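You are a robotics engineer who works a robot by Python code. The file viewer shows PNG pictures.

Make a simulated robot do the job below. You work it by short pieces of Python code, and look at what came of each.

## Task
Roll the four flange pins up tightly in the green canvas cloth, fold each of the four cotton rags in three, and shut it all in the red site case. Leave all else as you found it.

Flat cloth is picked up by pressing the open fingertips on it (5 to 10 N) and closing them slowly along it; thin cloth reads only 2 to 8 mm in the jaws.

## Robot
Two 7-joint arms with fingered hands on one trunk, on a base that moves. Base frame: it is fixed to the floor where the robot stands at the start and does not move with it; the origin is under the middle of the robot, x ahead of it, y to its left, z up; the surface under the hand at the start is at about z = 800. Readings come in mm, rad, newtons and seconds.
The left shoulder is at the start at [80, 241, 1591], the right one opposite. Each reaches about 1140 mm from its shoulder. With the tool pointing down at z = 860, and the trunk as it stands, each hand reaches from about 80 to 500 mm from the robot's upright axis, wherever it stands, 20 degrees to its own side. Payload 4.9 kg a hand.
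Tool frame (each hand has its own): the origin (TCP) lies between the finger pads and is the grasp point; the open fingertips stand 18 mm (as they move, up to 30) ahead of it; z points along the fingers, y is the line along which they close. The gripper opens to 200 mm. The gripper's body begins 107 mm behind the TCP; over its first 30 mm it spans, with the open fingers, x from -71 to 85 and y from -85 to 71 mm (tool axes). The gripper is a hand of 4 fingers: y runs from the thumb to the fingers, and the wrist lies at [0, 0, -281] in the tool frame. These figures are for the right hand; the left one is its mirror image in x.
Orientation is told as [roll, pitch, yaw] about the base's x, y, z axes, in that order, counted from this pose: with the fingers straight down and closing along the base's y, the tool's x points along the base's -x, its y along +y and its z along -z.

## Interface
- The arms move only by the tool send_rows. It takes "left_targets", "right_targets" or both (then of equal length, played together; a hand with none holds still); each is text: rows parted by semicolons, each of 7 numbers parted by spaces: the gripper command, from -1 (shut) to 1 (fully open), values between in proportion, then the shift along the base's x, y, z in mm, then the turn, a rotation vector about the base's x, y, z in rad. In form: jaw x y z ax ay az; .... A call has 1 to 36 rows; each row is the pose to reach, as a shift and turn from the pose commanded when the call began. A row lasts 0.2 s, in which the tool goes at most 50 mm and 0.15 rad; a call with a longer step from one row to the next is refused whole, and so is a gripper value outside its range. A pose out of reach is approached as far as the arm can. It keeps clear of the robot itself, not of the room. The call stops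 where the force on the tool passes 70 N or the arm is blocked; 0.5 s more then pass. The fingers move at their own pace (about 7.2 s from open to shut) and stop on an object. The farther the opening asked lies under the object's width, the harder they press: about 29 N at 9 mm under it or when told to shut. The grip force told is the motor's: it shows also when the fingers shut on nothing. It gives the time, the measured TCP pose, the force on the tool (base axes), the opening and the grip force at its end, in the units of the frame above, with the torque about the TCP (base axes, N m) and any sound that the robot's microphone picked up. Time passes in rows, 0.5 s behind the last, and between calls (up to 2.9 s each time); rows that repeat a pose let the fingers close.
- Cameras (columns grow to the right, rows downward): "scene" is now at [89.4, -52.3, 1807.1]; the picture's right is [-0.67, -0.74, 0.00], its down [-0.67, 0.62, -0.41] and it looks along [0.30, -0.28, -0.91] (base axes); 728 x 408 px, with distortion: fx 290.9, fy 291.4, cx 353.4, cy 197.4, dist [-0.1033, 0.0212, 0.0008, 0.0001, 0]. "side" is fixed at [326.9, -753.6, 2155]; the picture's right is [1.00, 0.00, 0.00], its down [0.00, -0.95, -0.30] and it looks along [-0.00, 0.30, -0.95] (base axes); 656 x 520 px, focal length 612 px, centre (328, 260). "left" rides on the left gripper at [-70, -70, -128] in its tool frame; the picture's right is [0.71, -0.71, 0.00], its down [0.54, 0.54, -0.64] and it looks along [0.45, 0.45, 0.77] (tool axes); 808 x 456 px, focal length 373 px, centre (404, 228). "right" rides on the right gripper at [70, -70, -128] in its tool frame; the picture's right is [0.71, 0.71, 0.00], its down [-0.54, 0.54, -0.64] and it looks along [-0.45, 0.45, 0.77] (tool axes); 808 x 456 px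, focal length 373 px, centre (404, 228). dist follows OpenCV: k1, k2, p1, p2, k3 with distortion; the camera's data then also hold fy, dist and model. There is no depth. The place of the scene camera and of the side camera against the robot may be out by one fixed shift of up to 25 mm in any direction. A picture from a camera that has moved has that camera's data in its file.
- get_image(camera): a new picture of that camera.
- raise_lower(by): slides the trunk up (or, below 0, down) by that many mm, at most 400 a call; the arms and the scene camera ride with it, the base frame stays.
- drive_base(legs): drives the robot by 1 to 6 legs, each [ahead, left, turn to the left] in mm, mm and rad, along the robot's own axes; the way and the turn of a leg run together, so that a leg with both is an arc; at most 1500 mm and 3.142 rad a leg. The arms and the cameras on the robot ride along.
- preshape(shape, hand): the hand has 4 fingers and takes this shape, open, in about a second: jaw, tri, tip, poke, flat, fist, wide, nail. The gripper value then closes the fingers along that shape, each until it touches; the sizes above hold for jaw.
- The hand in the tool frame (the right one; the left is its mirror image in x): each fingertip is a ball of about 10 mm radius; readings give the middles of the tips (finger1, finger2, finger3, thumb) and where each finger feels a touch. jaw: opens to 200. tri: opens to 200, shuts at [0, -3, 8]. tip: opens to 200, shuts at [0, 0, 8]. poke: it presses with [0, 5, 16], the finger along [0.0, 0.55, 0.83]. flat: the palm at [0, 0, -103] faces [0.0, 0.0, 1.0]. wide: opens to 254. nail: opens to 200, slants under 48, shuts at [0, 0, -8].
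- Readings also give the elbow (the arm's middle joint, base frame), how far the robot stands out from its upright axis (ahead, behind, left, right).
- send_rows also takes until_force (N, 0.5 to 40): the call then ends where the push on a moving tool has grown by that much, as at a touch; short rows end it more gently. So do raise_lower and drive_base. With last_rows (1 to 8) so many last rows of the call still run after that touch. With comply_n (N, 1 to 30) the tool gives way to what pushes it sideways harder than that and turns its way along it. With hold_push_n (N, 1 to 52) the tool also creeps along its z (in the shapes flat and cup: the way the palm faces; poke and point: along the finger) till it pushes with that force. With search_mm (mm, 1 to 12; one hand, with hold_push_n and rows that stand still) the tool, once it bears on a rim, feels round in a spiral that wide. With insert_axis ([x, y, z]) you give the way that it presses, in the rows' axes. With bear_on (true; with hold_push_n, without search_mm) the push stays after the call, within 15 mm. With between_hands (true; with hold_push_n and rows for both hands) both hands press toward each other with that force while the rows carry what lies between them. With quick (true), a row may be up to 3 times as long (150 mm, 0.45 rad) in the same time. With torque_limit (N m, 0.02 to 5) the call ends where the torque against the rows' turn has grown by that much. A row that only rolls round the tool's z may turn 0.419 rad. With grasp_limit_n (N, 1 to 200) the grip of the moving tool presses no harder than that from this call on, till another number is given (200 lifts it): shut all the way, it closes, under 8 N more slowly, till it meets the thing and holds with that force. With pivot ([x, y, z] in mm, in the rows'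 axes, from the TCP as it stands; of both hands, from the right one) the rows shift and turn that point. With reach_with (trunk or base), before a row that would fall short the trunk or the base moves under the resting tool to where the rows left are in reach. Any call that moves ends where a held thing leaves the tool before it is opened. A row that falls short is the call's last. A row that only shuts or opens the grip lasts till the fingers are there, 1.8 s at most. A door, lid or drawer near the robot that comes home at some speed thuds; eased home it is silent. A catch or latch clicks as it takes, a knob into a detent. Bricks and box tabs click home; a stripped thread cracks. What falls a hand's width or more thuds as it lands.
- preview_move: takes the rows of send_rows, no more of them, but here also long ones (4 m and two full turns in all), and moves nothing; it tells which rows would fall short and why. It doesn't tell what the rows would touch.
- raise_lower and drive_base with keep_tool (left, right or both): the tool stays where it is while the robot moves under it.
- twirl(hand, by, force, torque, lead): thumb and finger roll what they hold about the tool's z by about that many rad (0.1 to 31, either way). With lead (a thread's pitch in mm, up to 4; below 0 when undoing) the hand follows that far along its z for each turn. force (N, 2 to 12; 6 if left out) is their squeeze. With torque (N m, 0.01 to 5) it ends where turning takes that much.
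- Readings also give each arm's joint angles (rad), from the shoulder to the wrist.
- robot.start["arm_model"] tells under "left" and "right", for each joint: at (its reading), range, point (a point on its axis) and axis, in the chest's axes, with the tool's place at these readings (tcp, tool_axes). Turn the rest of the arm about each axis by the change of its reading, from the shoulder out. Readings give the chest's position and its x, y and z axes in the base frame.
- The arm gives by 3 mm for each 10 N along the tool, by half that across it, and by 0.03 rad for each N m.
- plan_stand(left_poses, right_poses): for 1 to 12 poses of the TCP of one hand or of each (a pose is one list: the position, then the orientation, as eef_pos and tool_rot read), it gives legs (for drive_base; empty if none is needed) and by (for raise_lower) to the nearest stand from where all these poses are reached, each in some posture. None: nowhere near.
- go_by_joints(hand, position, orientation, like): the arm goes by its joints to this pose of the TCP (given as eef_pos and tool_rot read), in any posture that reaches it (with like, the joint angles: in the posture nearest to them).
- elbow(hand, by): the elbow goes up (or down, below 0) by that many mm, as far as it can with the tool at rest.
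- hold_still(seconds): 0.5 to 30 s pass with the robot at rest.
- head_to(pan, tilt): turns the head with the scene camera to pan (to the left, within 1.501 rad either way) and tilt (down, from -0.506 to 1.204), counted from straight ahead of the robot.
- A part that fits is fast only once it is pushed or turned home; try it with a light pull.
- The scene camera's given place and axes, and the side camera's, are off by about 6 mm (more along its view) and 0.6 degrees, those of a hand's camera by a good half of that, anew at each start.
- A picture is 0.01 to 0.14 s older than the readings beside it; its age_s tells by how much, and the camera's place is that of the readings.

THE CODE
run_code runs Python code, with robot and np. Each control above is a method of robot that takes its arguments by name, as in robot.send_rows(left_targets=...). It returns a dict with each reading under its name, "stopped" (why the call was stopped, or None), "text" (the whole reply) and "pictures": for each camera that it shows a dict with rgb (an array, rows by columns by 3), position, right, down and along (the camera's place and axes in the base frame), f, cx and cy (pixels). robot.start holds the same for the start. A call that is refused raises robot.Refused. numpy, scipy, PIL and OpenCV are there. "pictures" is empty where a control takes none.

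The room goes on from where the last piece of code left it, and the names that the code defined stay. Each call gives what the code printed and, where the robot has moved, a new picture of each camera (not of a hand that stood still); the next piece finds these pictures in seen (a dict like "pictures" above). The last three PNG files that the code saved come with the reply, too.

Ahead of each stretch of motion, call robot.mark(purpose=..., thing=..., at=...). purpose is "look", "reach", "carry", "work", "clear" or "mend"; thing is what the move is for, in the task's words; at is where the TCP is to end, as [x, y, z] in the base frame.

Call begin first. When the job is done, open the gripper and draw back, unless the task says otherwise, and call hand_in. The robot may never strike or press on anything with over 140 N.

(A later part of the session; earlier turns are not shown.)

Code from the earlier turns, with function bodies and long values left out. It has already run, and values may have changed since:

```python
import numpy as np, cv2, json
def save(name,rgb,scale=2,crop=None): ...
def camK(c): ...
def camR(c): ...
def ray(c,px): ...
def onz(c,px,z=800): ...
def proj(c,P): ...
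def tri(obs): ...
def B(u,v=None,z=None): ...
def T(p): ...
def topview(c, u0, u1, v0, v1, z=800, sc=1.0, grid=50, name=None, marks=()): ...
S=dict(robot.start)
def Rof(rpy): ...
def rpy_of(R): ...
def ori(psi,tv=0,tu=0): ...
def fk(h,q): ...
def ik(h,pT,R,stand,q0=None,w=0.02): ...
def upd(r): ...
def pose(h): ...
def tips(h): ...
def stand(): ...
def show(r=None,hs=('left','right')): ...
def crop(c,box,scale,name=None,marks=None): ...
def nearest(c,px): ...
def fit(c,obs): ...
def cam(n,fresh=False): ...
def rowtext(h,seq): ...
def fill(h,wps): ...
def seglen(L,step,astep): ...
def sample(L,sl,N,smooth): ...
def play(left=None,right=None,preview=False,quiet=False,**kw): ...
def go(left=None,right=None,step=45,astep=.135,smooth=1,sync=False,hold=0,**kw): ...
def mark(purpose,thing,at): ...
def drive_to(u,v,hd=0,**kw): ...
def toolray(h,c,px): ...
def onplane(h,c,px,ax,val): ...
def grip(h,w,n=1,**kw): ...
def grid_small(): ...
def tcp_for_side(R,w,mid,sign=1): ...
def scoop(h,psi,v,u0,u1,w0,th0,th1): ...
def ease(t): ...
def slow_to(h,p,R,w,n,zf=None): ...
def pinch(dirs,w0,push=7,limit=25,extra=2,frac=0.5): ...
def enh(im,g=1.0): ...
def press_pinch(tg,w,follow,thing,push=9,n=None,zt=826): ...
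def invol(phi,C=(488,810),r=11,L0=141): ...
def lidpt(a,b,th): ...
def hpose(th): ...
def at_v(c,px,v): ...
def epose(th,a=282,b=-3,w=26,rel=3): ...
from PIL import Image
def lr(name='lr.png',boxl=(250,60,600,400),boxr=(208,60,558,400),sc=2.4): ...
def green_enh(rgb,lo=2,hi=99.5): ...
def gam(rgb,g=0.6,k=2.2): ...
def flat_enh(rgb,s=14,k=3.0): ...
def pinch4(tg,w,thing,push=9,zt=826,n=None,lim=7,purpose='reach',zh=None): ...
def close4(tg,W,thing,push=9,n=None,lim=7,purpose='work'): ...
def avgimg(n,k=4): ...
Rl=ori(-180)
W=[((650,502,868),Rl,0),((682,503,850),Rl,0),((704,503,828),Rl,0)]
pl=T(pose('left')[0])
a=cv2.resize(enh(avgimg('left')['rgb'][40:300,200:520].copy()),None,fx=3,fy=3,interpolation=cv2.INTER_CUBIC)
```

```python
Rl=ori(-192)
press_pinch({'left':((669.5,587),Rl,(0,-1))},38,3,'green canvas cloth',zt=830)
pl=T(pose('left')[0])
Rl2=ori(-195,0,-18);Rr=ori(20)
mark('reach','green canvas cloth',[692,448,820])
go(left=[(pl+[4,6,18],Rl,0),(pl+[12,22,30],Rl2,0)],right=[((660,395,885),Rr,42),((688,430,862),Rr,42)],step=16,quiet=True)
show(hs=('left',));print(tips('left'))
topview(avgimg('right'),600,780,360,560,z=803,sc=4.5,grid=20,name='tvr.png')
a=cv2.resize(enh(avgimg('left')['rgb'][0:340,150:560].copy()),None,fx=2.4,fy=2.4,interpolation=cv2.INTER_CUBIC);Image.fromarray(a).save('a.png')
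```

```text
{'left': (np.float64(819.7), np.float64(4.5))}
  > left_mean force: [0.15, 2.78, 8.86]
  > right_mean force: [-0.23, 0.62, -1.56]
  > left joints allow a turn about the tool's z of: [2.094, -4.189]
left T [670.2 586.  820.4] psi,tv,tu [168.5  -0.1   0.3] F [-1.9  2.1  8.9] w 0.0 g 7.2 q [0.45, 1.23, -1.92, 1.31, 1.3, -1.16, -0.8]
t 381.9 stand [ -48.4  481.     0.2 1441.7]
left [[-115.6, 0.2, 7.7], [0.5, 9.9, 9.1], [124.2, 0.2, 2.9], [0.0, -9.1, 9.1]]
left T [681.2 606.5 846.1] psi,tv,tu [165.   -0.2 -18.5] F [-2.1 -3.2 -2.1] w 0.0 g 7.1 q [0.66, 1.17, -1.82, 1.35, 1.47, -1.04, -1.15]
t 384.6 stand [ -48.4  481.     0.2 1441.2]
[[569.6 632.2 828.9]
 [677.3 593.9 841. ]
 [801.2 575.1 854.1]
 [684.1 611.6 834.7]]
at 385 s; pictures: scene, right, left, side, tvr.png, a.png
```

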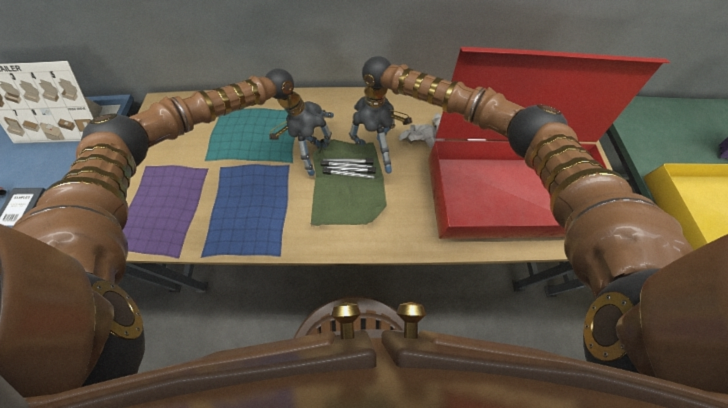

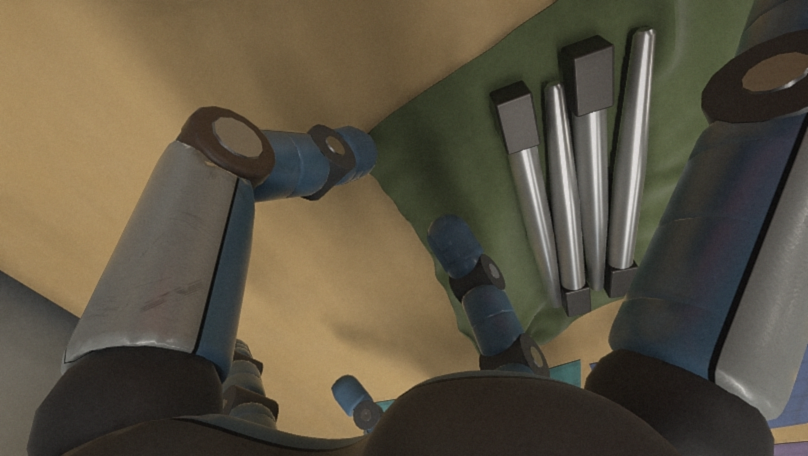

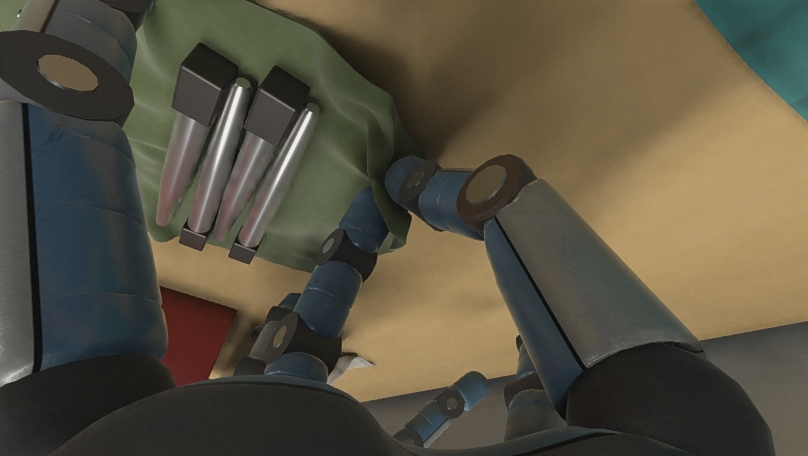

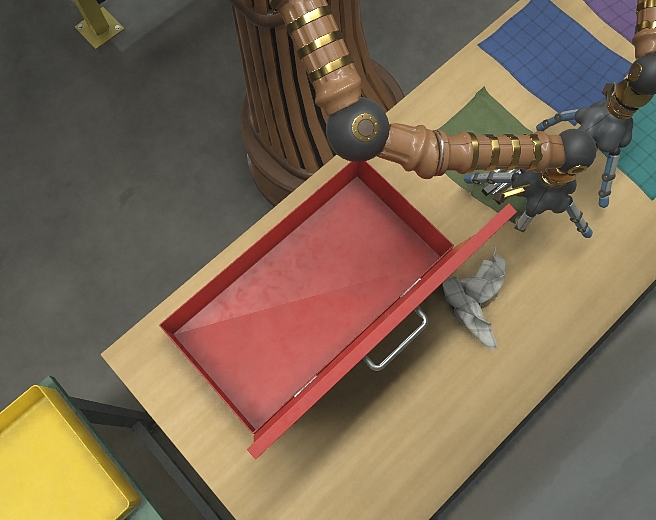

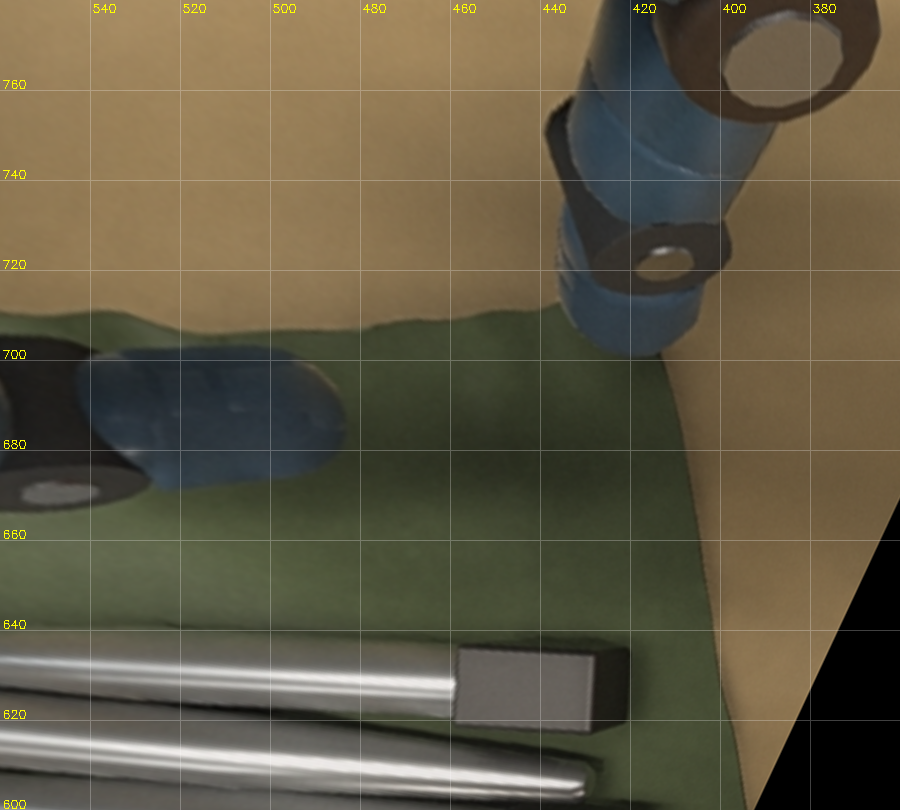

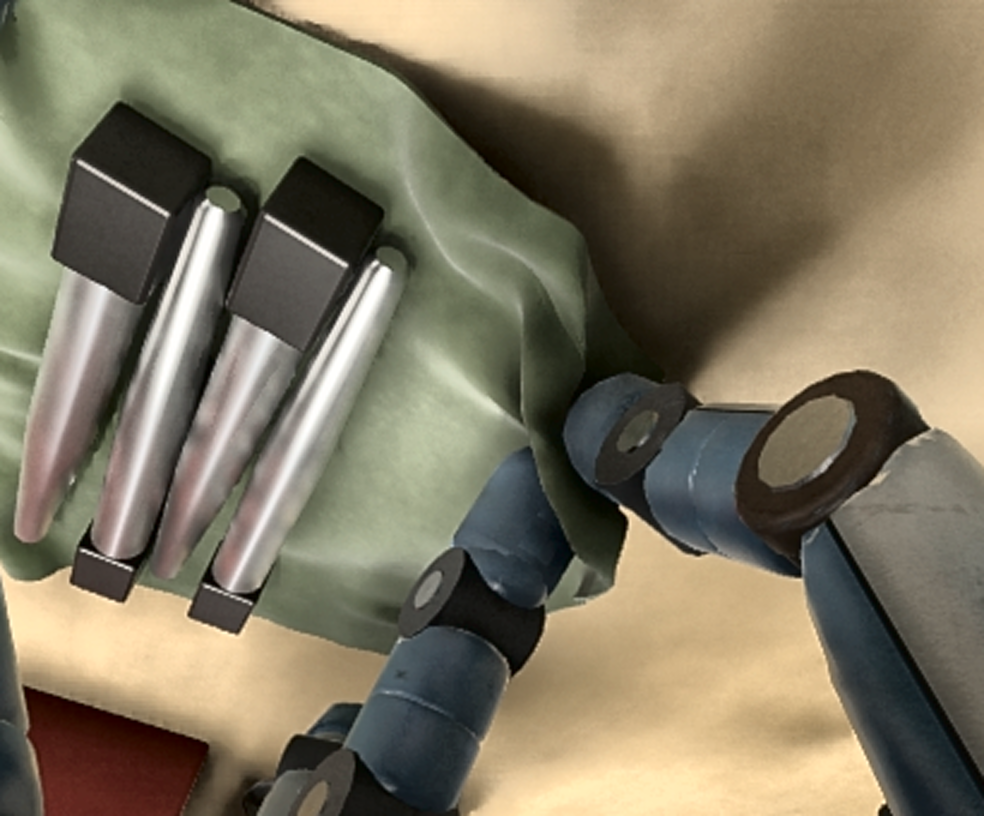

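```python
Rr=ori(28)
go(right=[((690,451,848),Rr,42)],step=16,quiet=True)
press_pinch({'right':((690,452),Rr,(0,1))},42,4,'green canvas cloth',zt=828)
pr=T(pose('right')[0]);pl=T(pose('left')[0])
mark('work','green canvas cloth',[640,440,880])
go(left=[(pl+[-10,-2,8],ori(-200,0,-12),0)],right=[(pr+[-8,-6,20],Rr,0),(pr+[-16,-14,32],ori(24,0,6),0)],step=12)
lr(boxl=(130,0,560,340),boxr=(260,0,690,340),sc=2)
```

```text
{'right': (np.float64(819.1), np.float64(8.4))}
  > left_mean force: [-3.85, -1.0, -2.14]
  > right_mean force: [-2.14, 0.16, 8.87]
  > right joints allow a turn about the tool's z of: [4.538, -1.92]
right T [689.9 456.  817.2] psi,tv,tu [27.9  0.  -0. ] F [-1.7 -1.3  8.8] w 10.1 g 7.3 q [0.3, 1.05, -1.61, 1.14, 1.1, -1.32, -1.15]
t 392.9 stand [ -48.4  481.     0.2 1441.2]
right [[115.5, 0.5, 6.1], [0.1, 20.6, 5.2], [-115.1, 0.2, 6.0], [0.8, -0.2, 4.4]]
  > left joints allow a turn about the tool's z of: [1.745, -4.363]
  > right joints allow a turn about the tool's z of: [4.538, -1.92]
left T [671.1 603.8 854.6] psi,tv,tu [159.8   0.4 -12. ] F [-1.2 -3.1  0.1] w 0.0 g 6.4 q [0.62, 1.22, -1.85, 1.4, 1.4, -1.09, -1.11]
right T [673.5 442.7 844.7] psi,tv,tu [24.3 -0.2  6. ] F [ 0.4  3.8 -1.1] w 9.4 g 7.2 q [0.45, 1.03, -1.6, 1.32, 1.1, -1.33, -1.09]
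t 394.6 stand [ -48.4  481.     0.2 1441.2]
at 395 s; pictures: scene, right, left, side, lr.png
```

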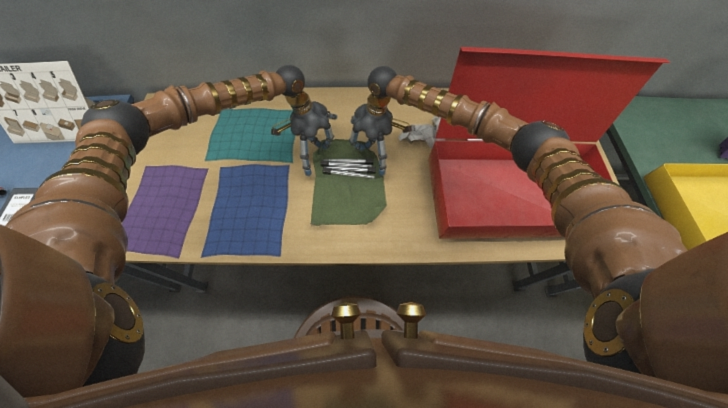

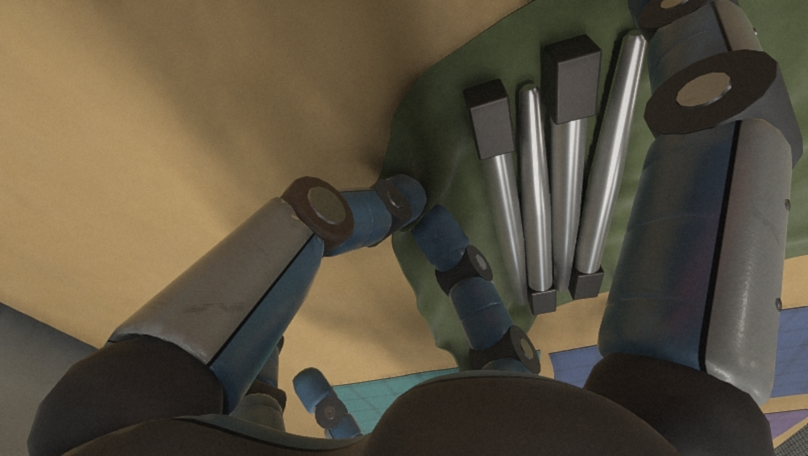

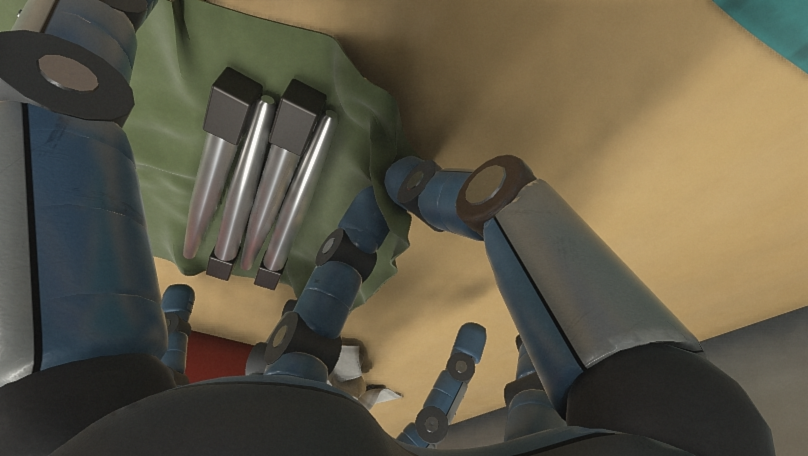

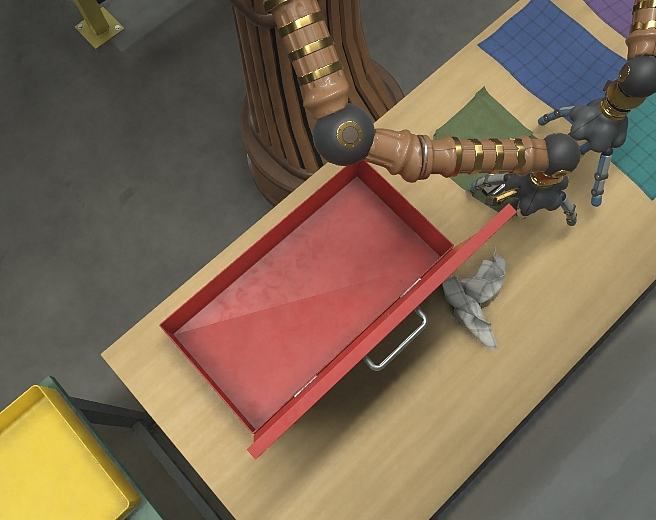

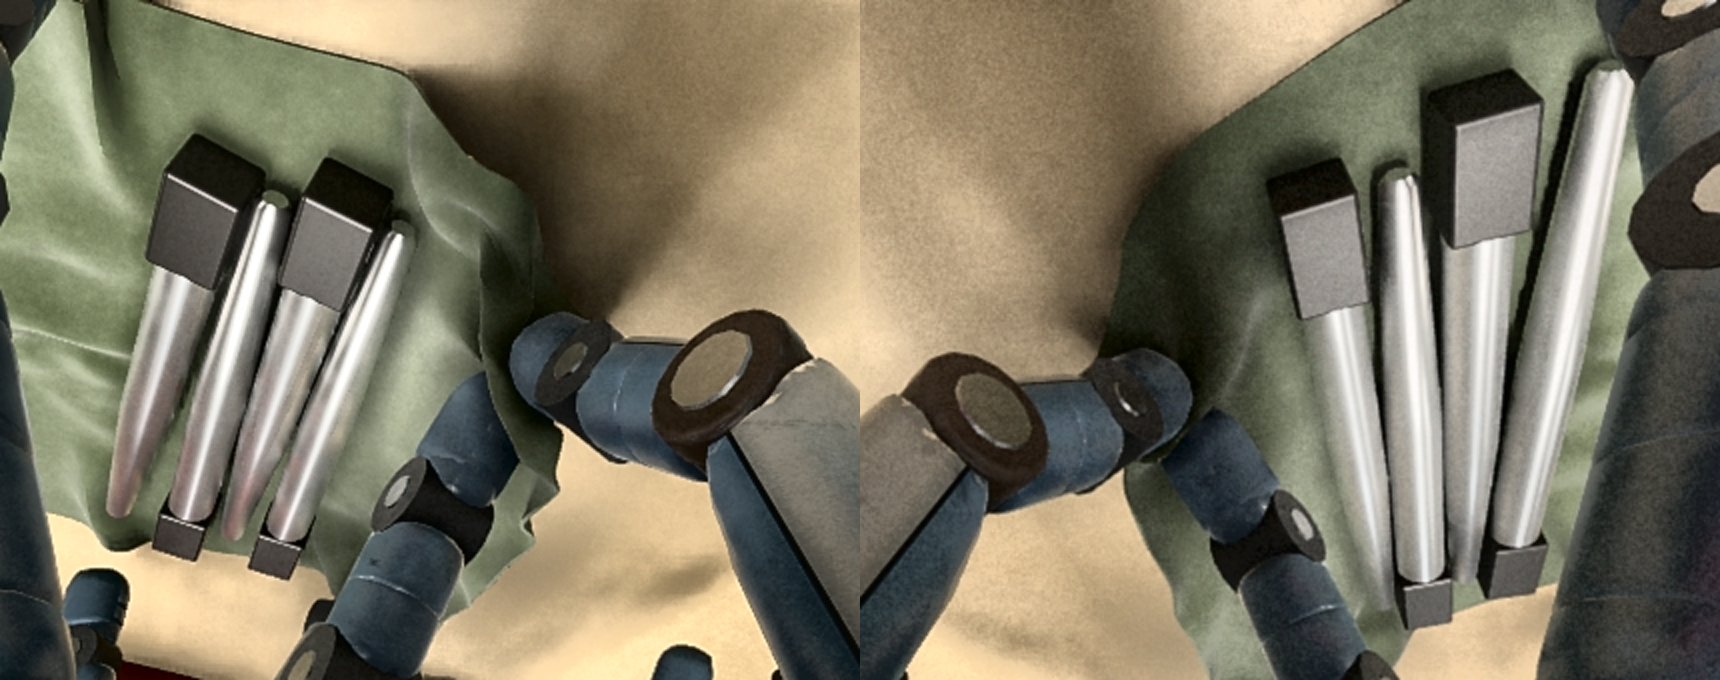

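```python
mark('work','green canvas cloth',[560,597,842])
P=[(655,866),(630,874),(602,868),(578,856),(559,843)]
L=[((u+2,603-1.4*(i+1),z-1),ori(-200,0,-12+1.2*(i+1)),0) for i,(u,z) in enumerate(P)]
Rr_=[((u-2,442-1.4*(i+1),z+1),ori(24,0,6),0) for i,(u,z) in enumerate(P)]
go(left=L,right=Rr_,step=11,sync=True)
lr(boxl=(200,0,630,340),boxr=(190,0,620,340),sc=2)
topview(avgimg('scene'),350,760,350,680,z=812,sc=2.4,grid=50,name='tv_scene.png')
```

```text
> left joints allow a turn about the tool's z of: [2.269, -4.363]
  > right joints allow a turn about the tool's z of: [4.538, -2.269]
left T [561.5 596.6 841.8] psi,tv,tu [159.9  -0.2  -6.1] F [-0.7 -2.8  1.1] w 0.0 g 7.0 q [0.7, 1.23, -2.0, 1.72, 1.18, -1.13, -0.77]
right T [557.2 434.4 844.1] psi,tv,tu [24.2  0.2  6.1] F [ 0.8  3.8 -1.5] w 9.0 g 6.8 q [0.66, 0.97, -1.75, 1.69, 1.0, -1.4, -0.88]
t 398.0 stand [ -48.4  481.     0.2 1441.5]
at 398 s; pictures: scene, right, left, side, lr.png, tv_scene.png
```

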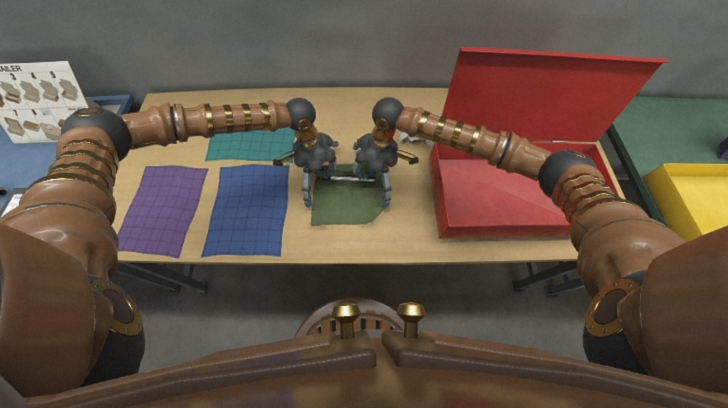

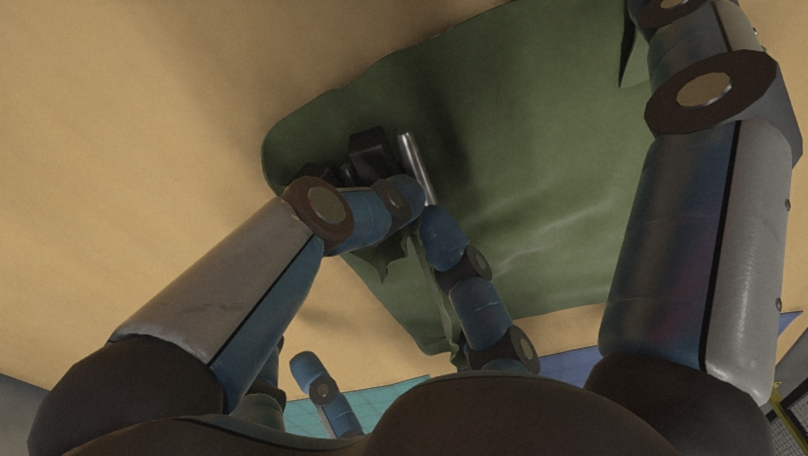

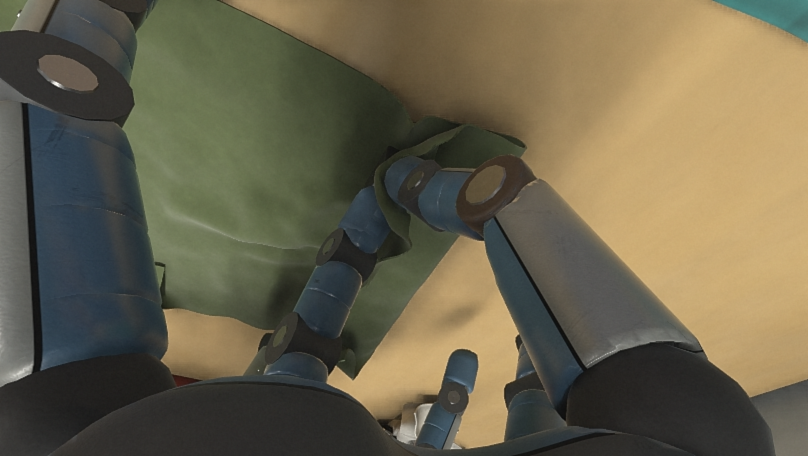

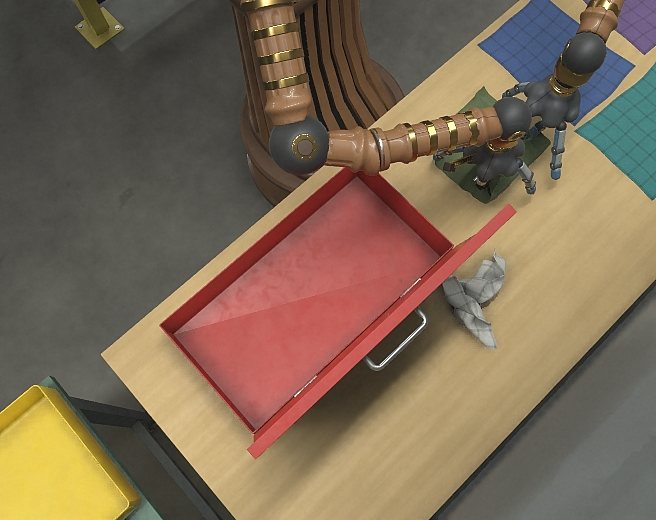

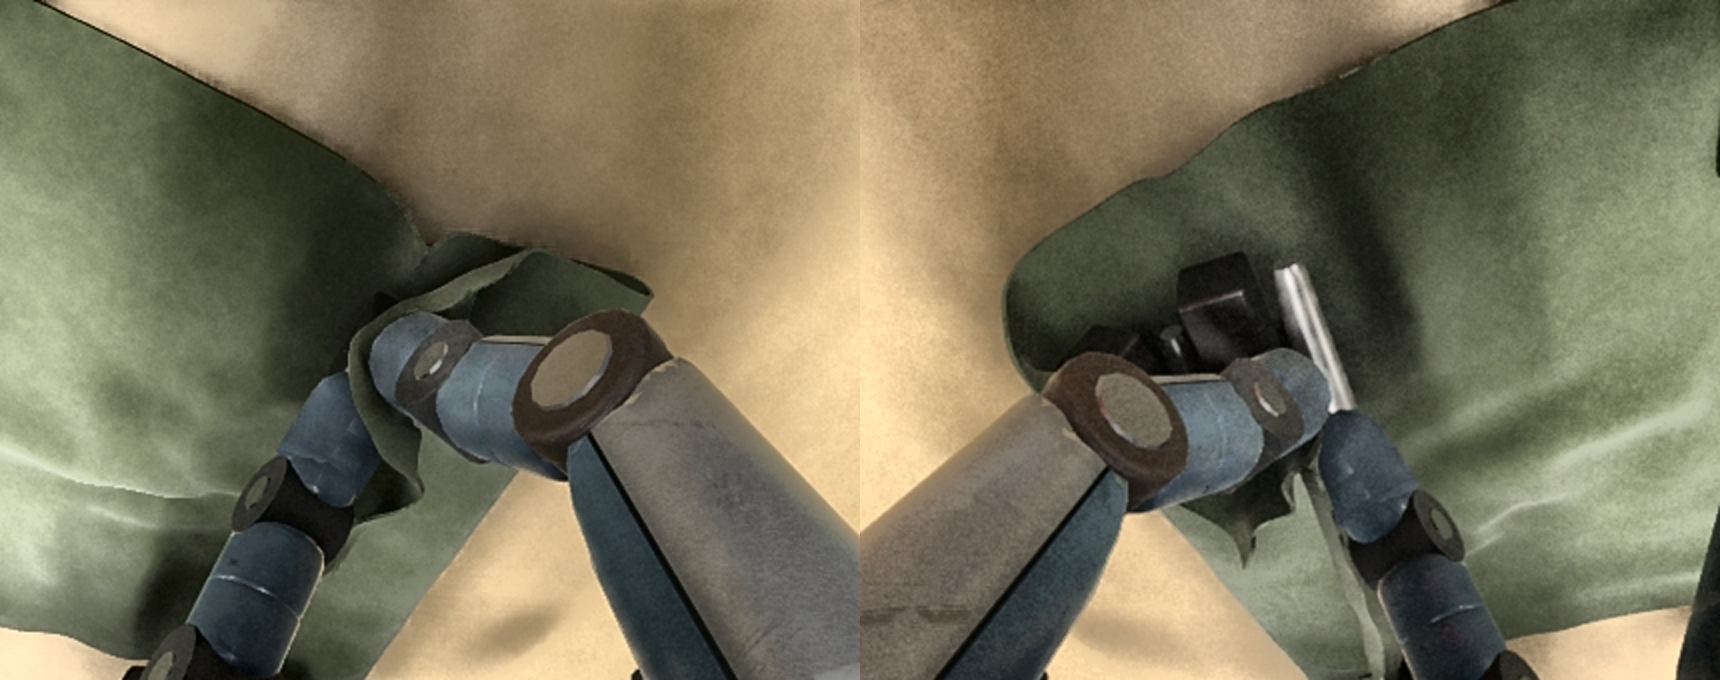

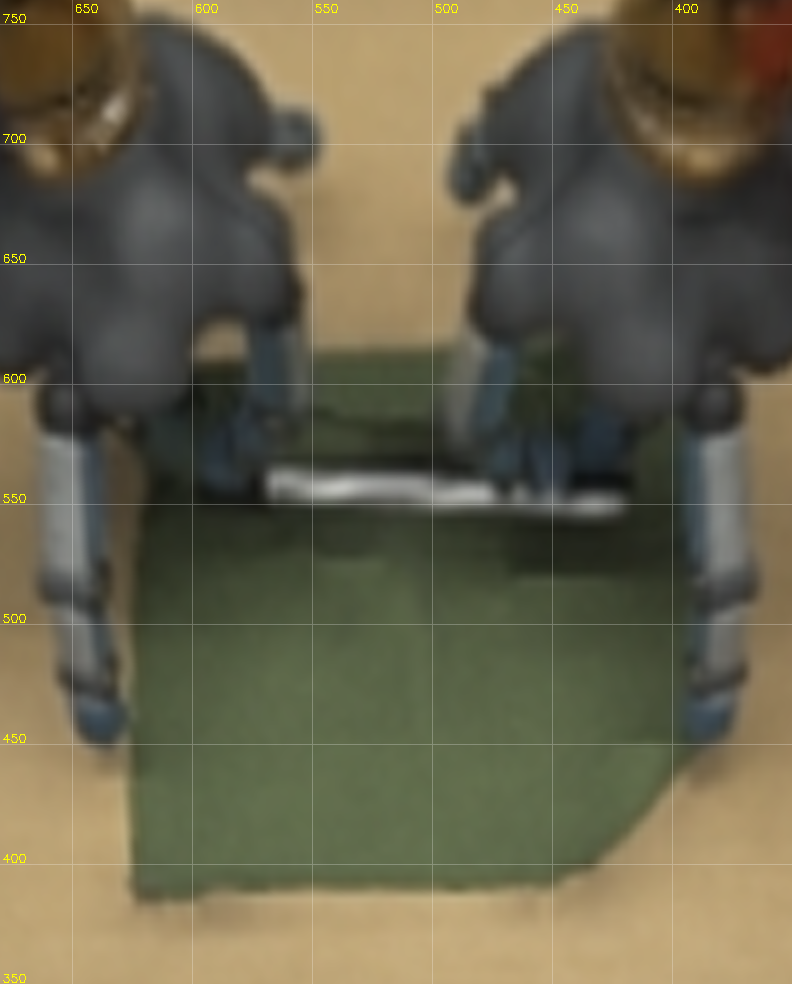

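```python
mark('clear','green canvas cloth',[500,625,890])
pl=T(pose('left')[0]);pr=T(pose('right')[0]);RlT=pose('left')[1];RrT=pose('right')[1]
n=7
play(left=[(pl+np.array([-16,10,-1])*ease((i+1)/n),RlT,42) for i in range(n)],right=[(pr+np.array([-16,-14,-3])*ease((i+1)/n),RrT,42) for i in range(n)],quiet=True)
go(left=[((525,615,850),ori(-200),42),((505,630,890),ori(-200),42)],right=[((522,410,852),ori(22),42),((505,392,892),ori(20),42)],step=22,quiet=True)
topview(avgimg('scene'),350,700,350,680,z=812,sc=2.6,grid=50,name='tv_scene.png')
lr(boxl=(280,60,700,400),boxr=(110,60,530,400),sc=2)
```

```text
at 401 s; pictures: scene, right, left, side, tv_scene.png, lr.png
```

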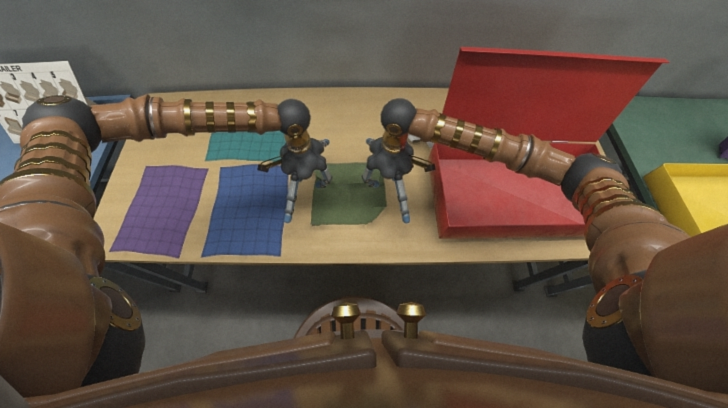

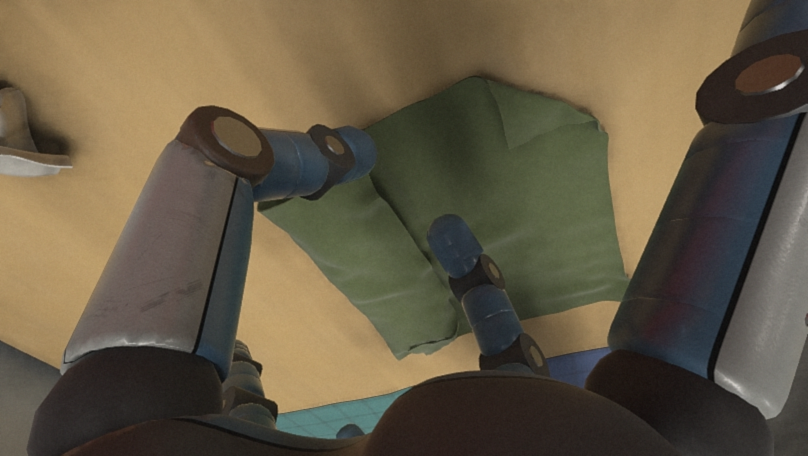

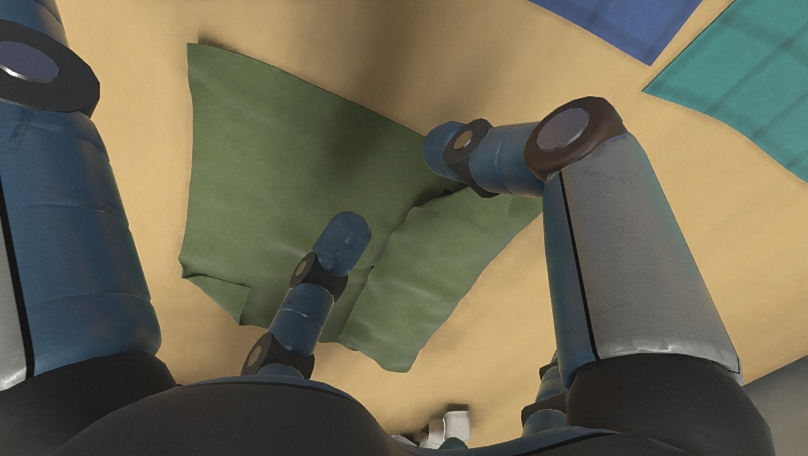

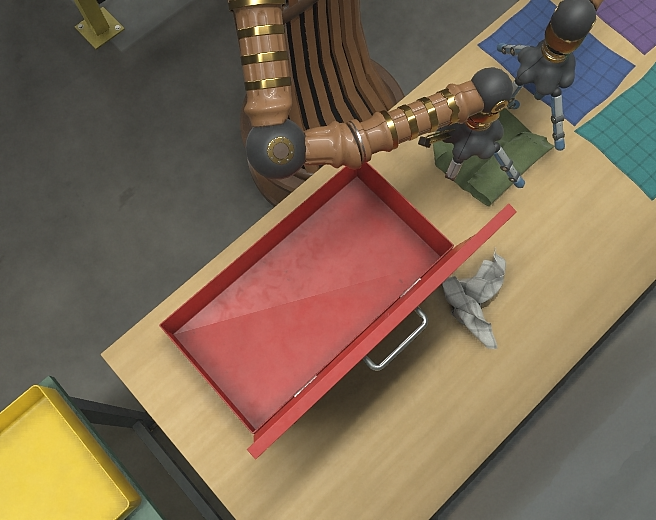

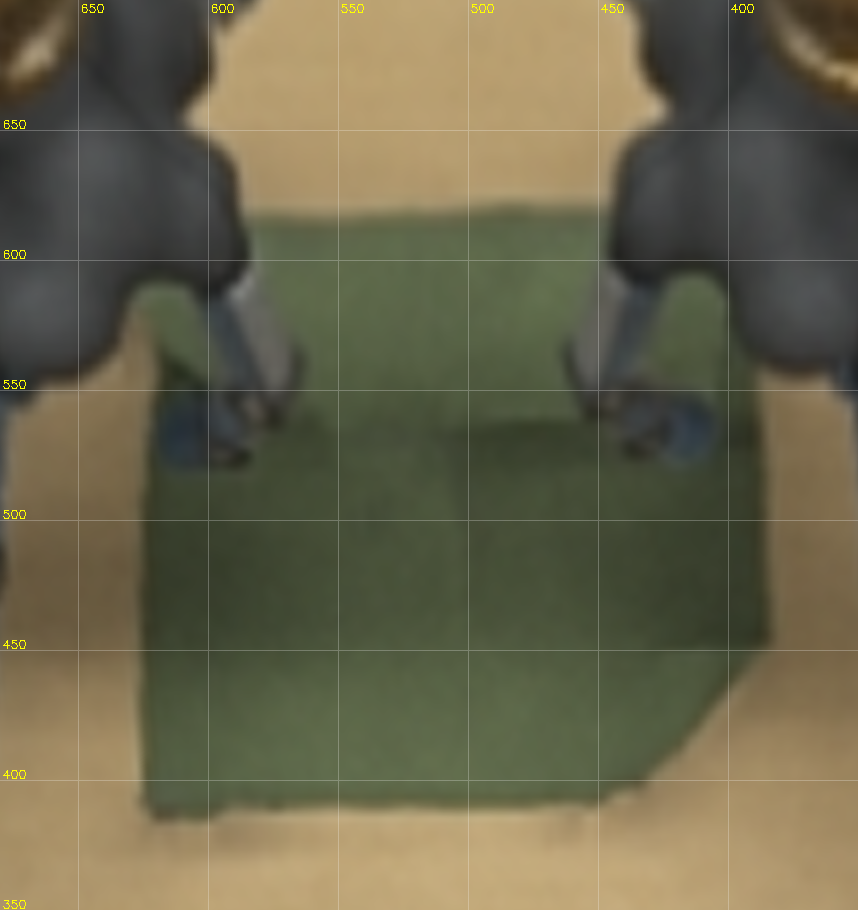

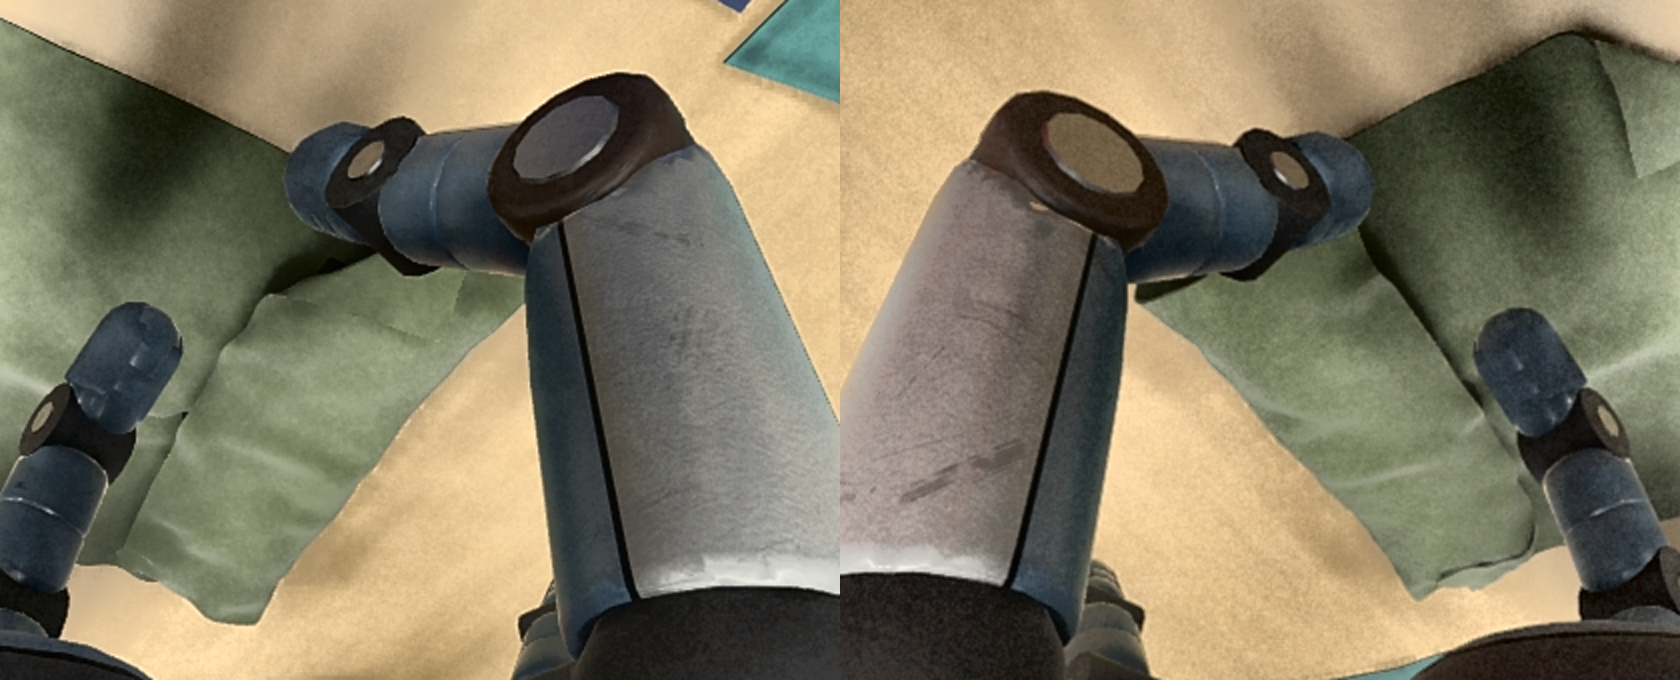

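```python
topview(avgimg('right'),360,640,360,660,z=803,sc=3.4,grid=20,name='tvr.png')
topview(avgimg('left'),360,640,360,660,z=803,sc=3.4,grid=20,name='tvl.png')
```

```text
at 401 s; pictures: tvr.png, tvl.png
```

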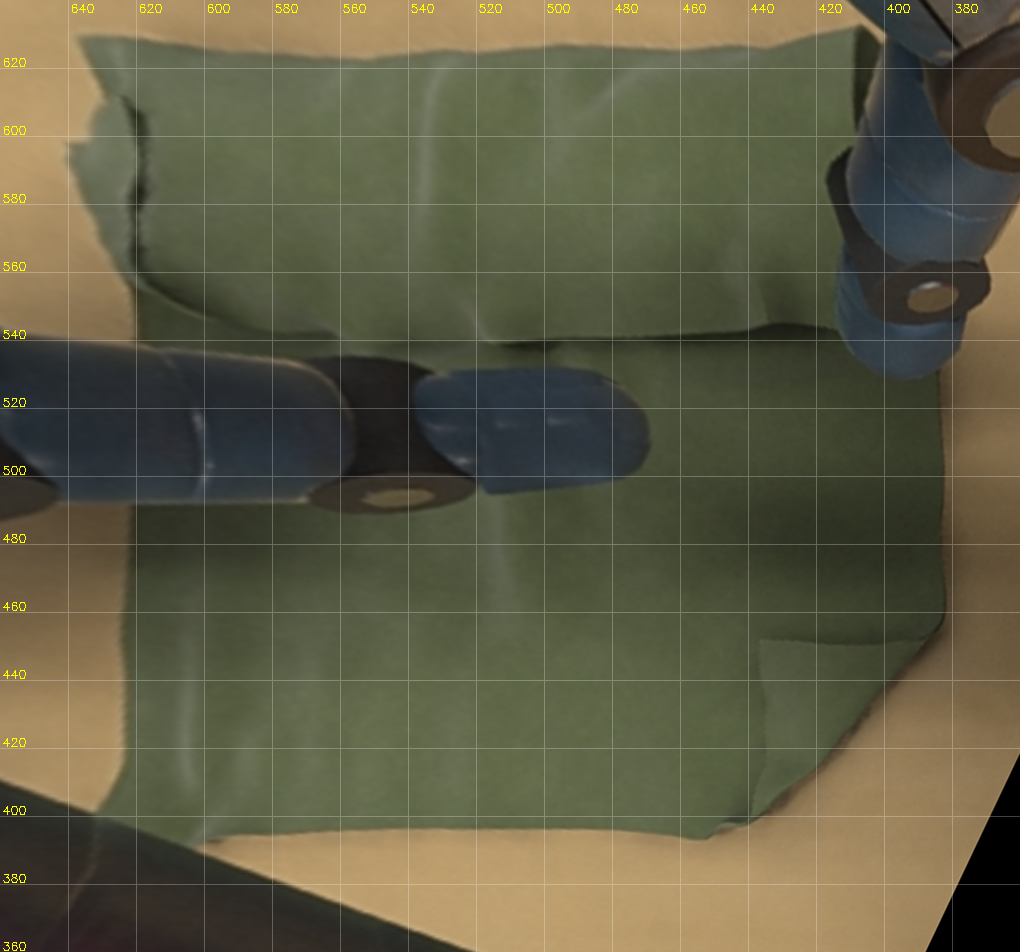

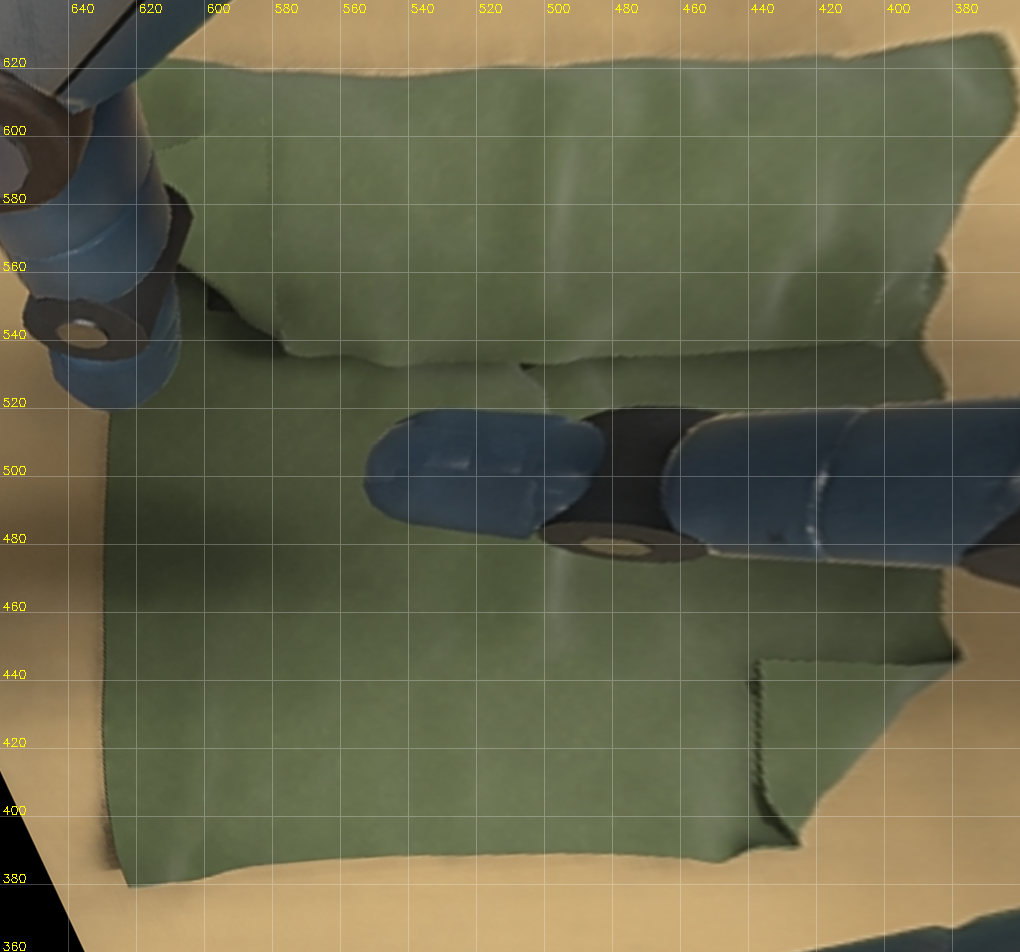

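```python
def tcp_for_tip(h,tip,R,w,which):
    "TCP (table) so that the given fingertip (thumb:-1, finger:+1) is at tip(u,v)"
    off=T(R@np.array([0,which*(w/2+10),8.]));return np.array([tip[0]-off[0],tip[1]-off[1]])
Rr=ori(-20,-3,3);Rl=ori(-160)
a=tcp_for_tip('right',(445,428),Rr,42,-1);b=tcp_for_tip('right',(391,380),Rr,42,-1);print(a,b)
mark('mend','green canvas cloth',[*b,821])
go(left=[((430,650,885),Rl,42)],right=[((*a,858),Rr,42),((*a,827),Rr,42)],step=25,quiet=True)
play(right=[(np.array([*a,823.]),Rr,42)]*3,hold_push_n=4,quiet=True)
z=T(S['right_eef_pos'])[2];print(z,T(S['right_force']))
play(right=slow_to('right',(*b,z),Rr,42,12),hold_push_n=4)
go(right=[((b[0]+2,b[1]+4,850),ori(-20),42)],step=15,quiet=True)
topview(avgimg('right'),340,560,340,560,z=802,sc=4,grid=20,name='tvr.png')
topview(avgimg('left'),340,640,360,660,z=802,sc=3.2,grid=20,name='tvl.png')
```

```text
[455.2 456.6] [401.2 408.6]
821.8 [-0.5  0.1  4.5]
  > right joints allow a turn about the tool's z of: [3.665, -3.84]
right T [402.7 410.  822.4] psi,tv,tu [-20.   -3.2   2.9] F [3.2 3.1 6. ] w 40.7 g 0.1 q [1.0, 0.76, -2.03, 2.06, 0.63, -1.58, 0.01]
t 407.5 stand [ -48.4  481.     0.2 1441.5]
at 409 s; pictures: scene, right, left, side, tvr.png, tvl.png
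```

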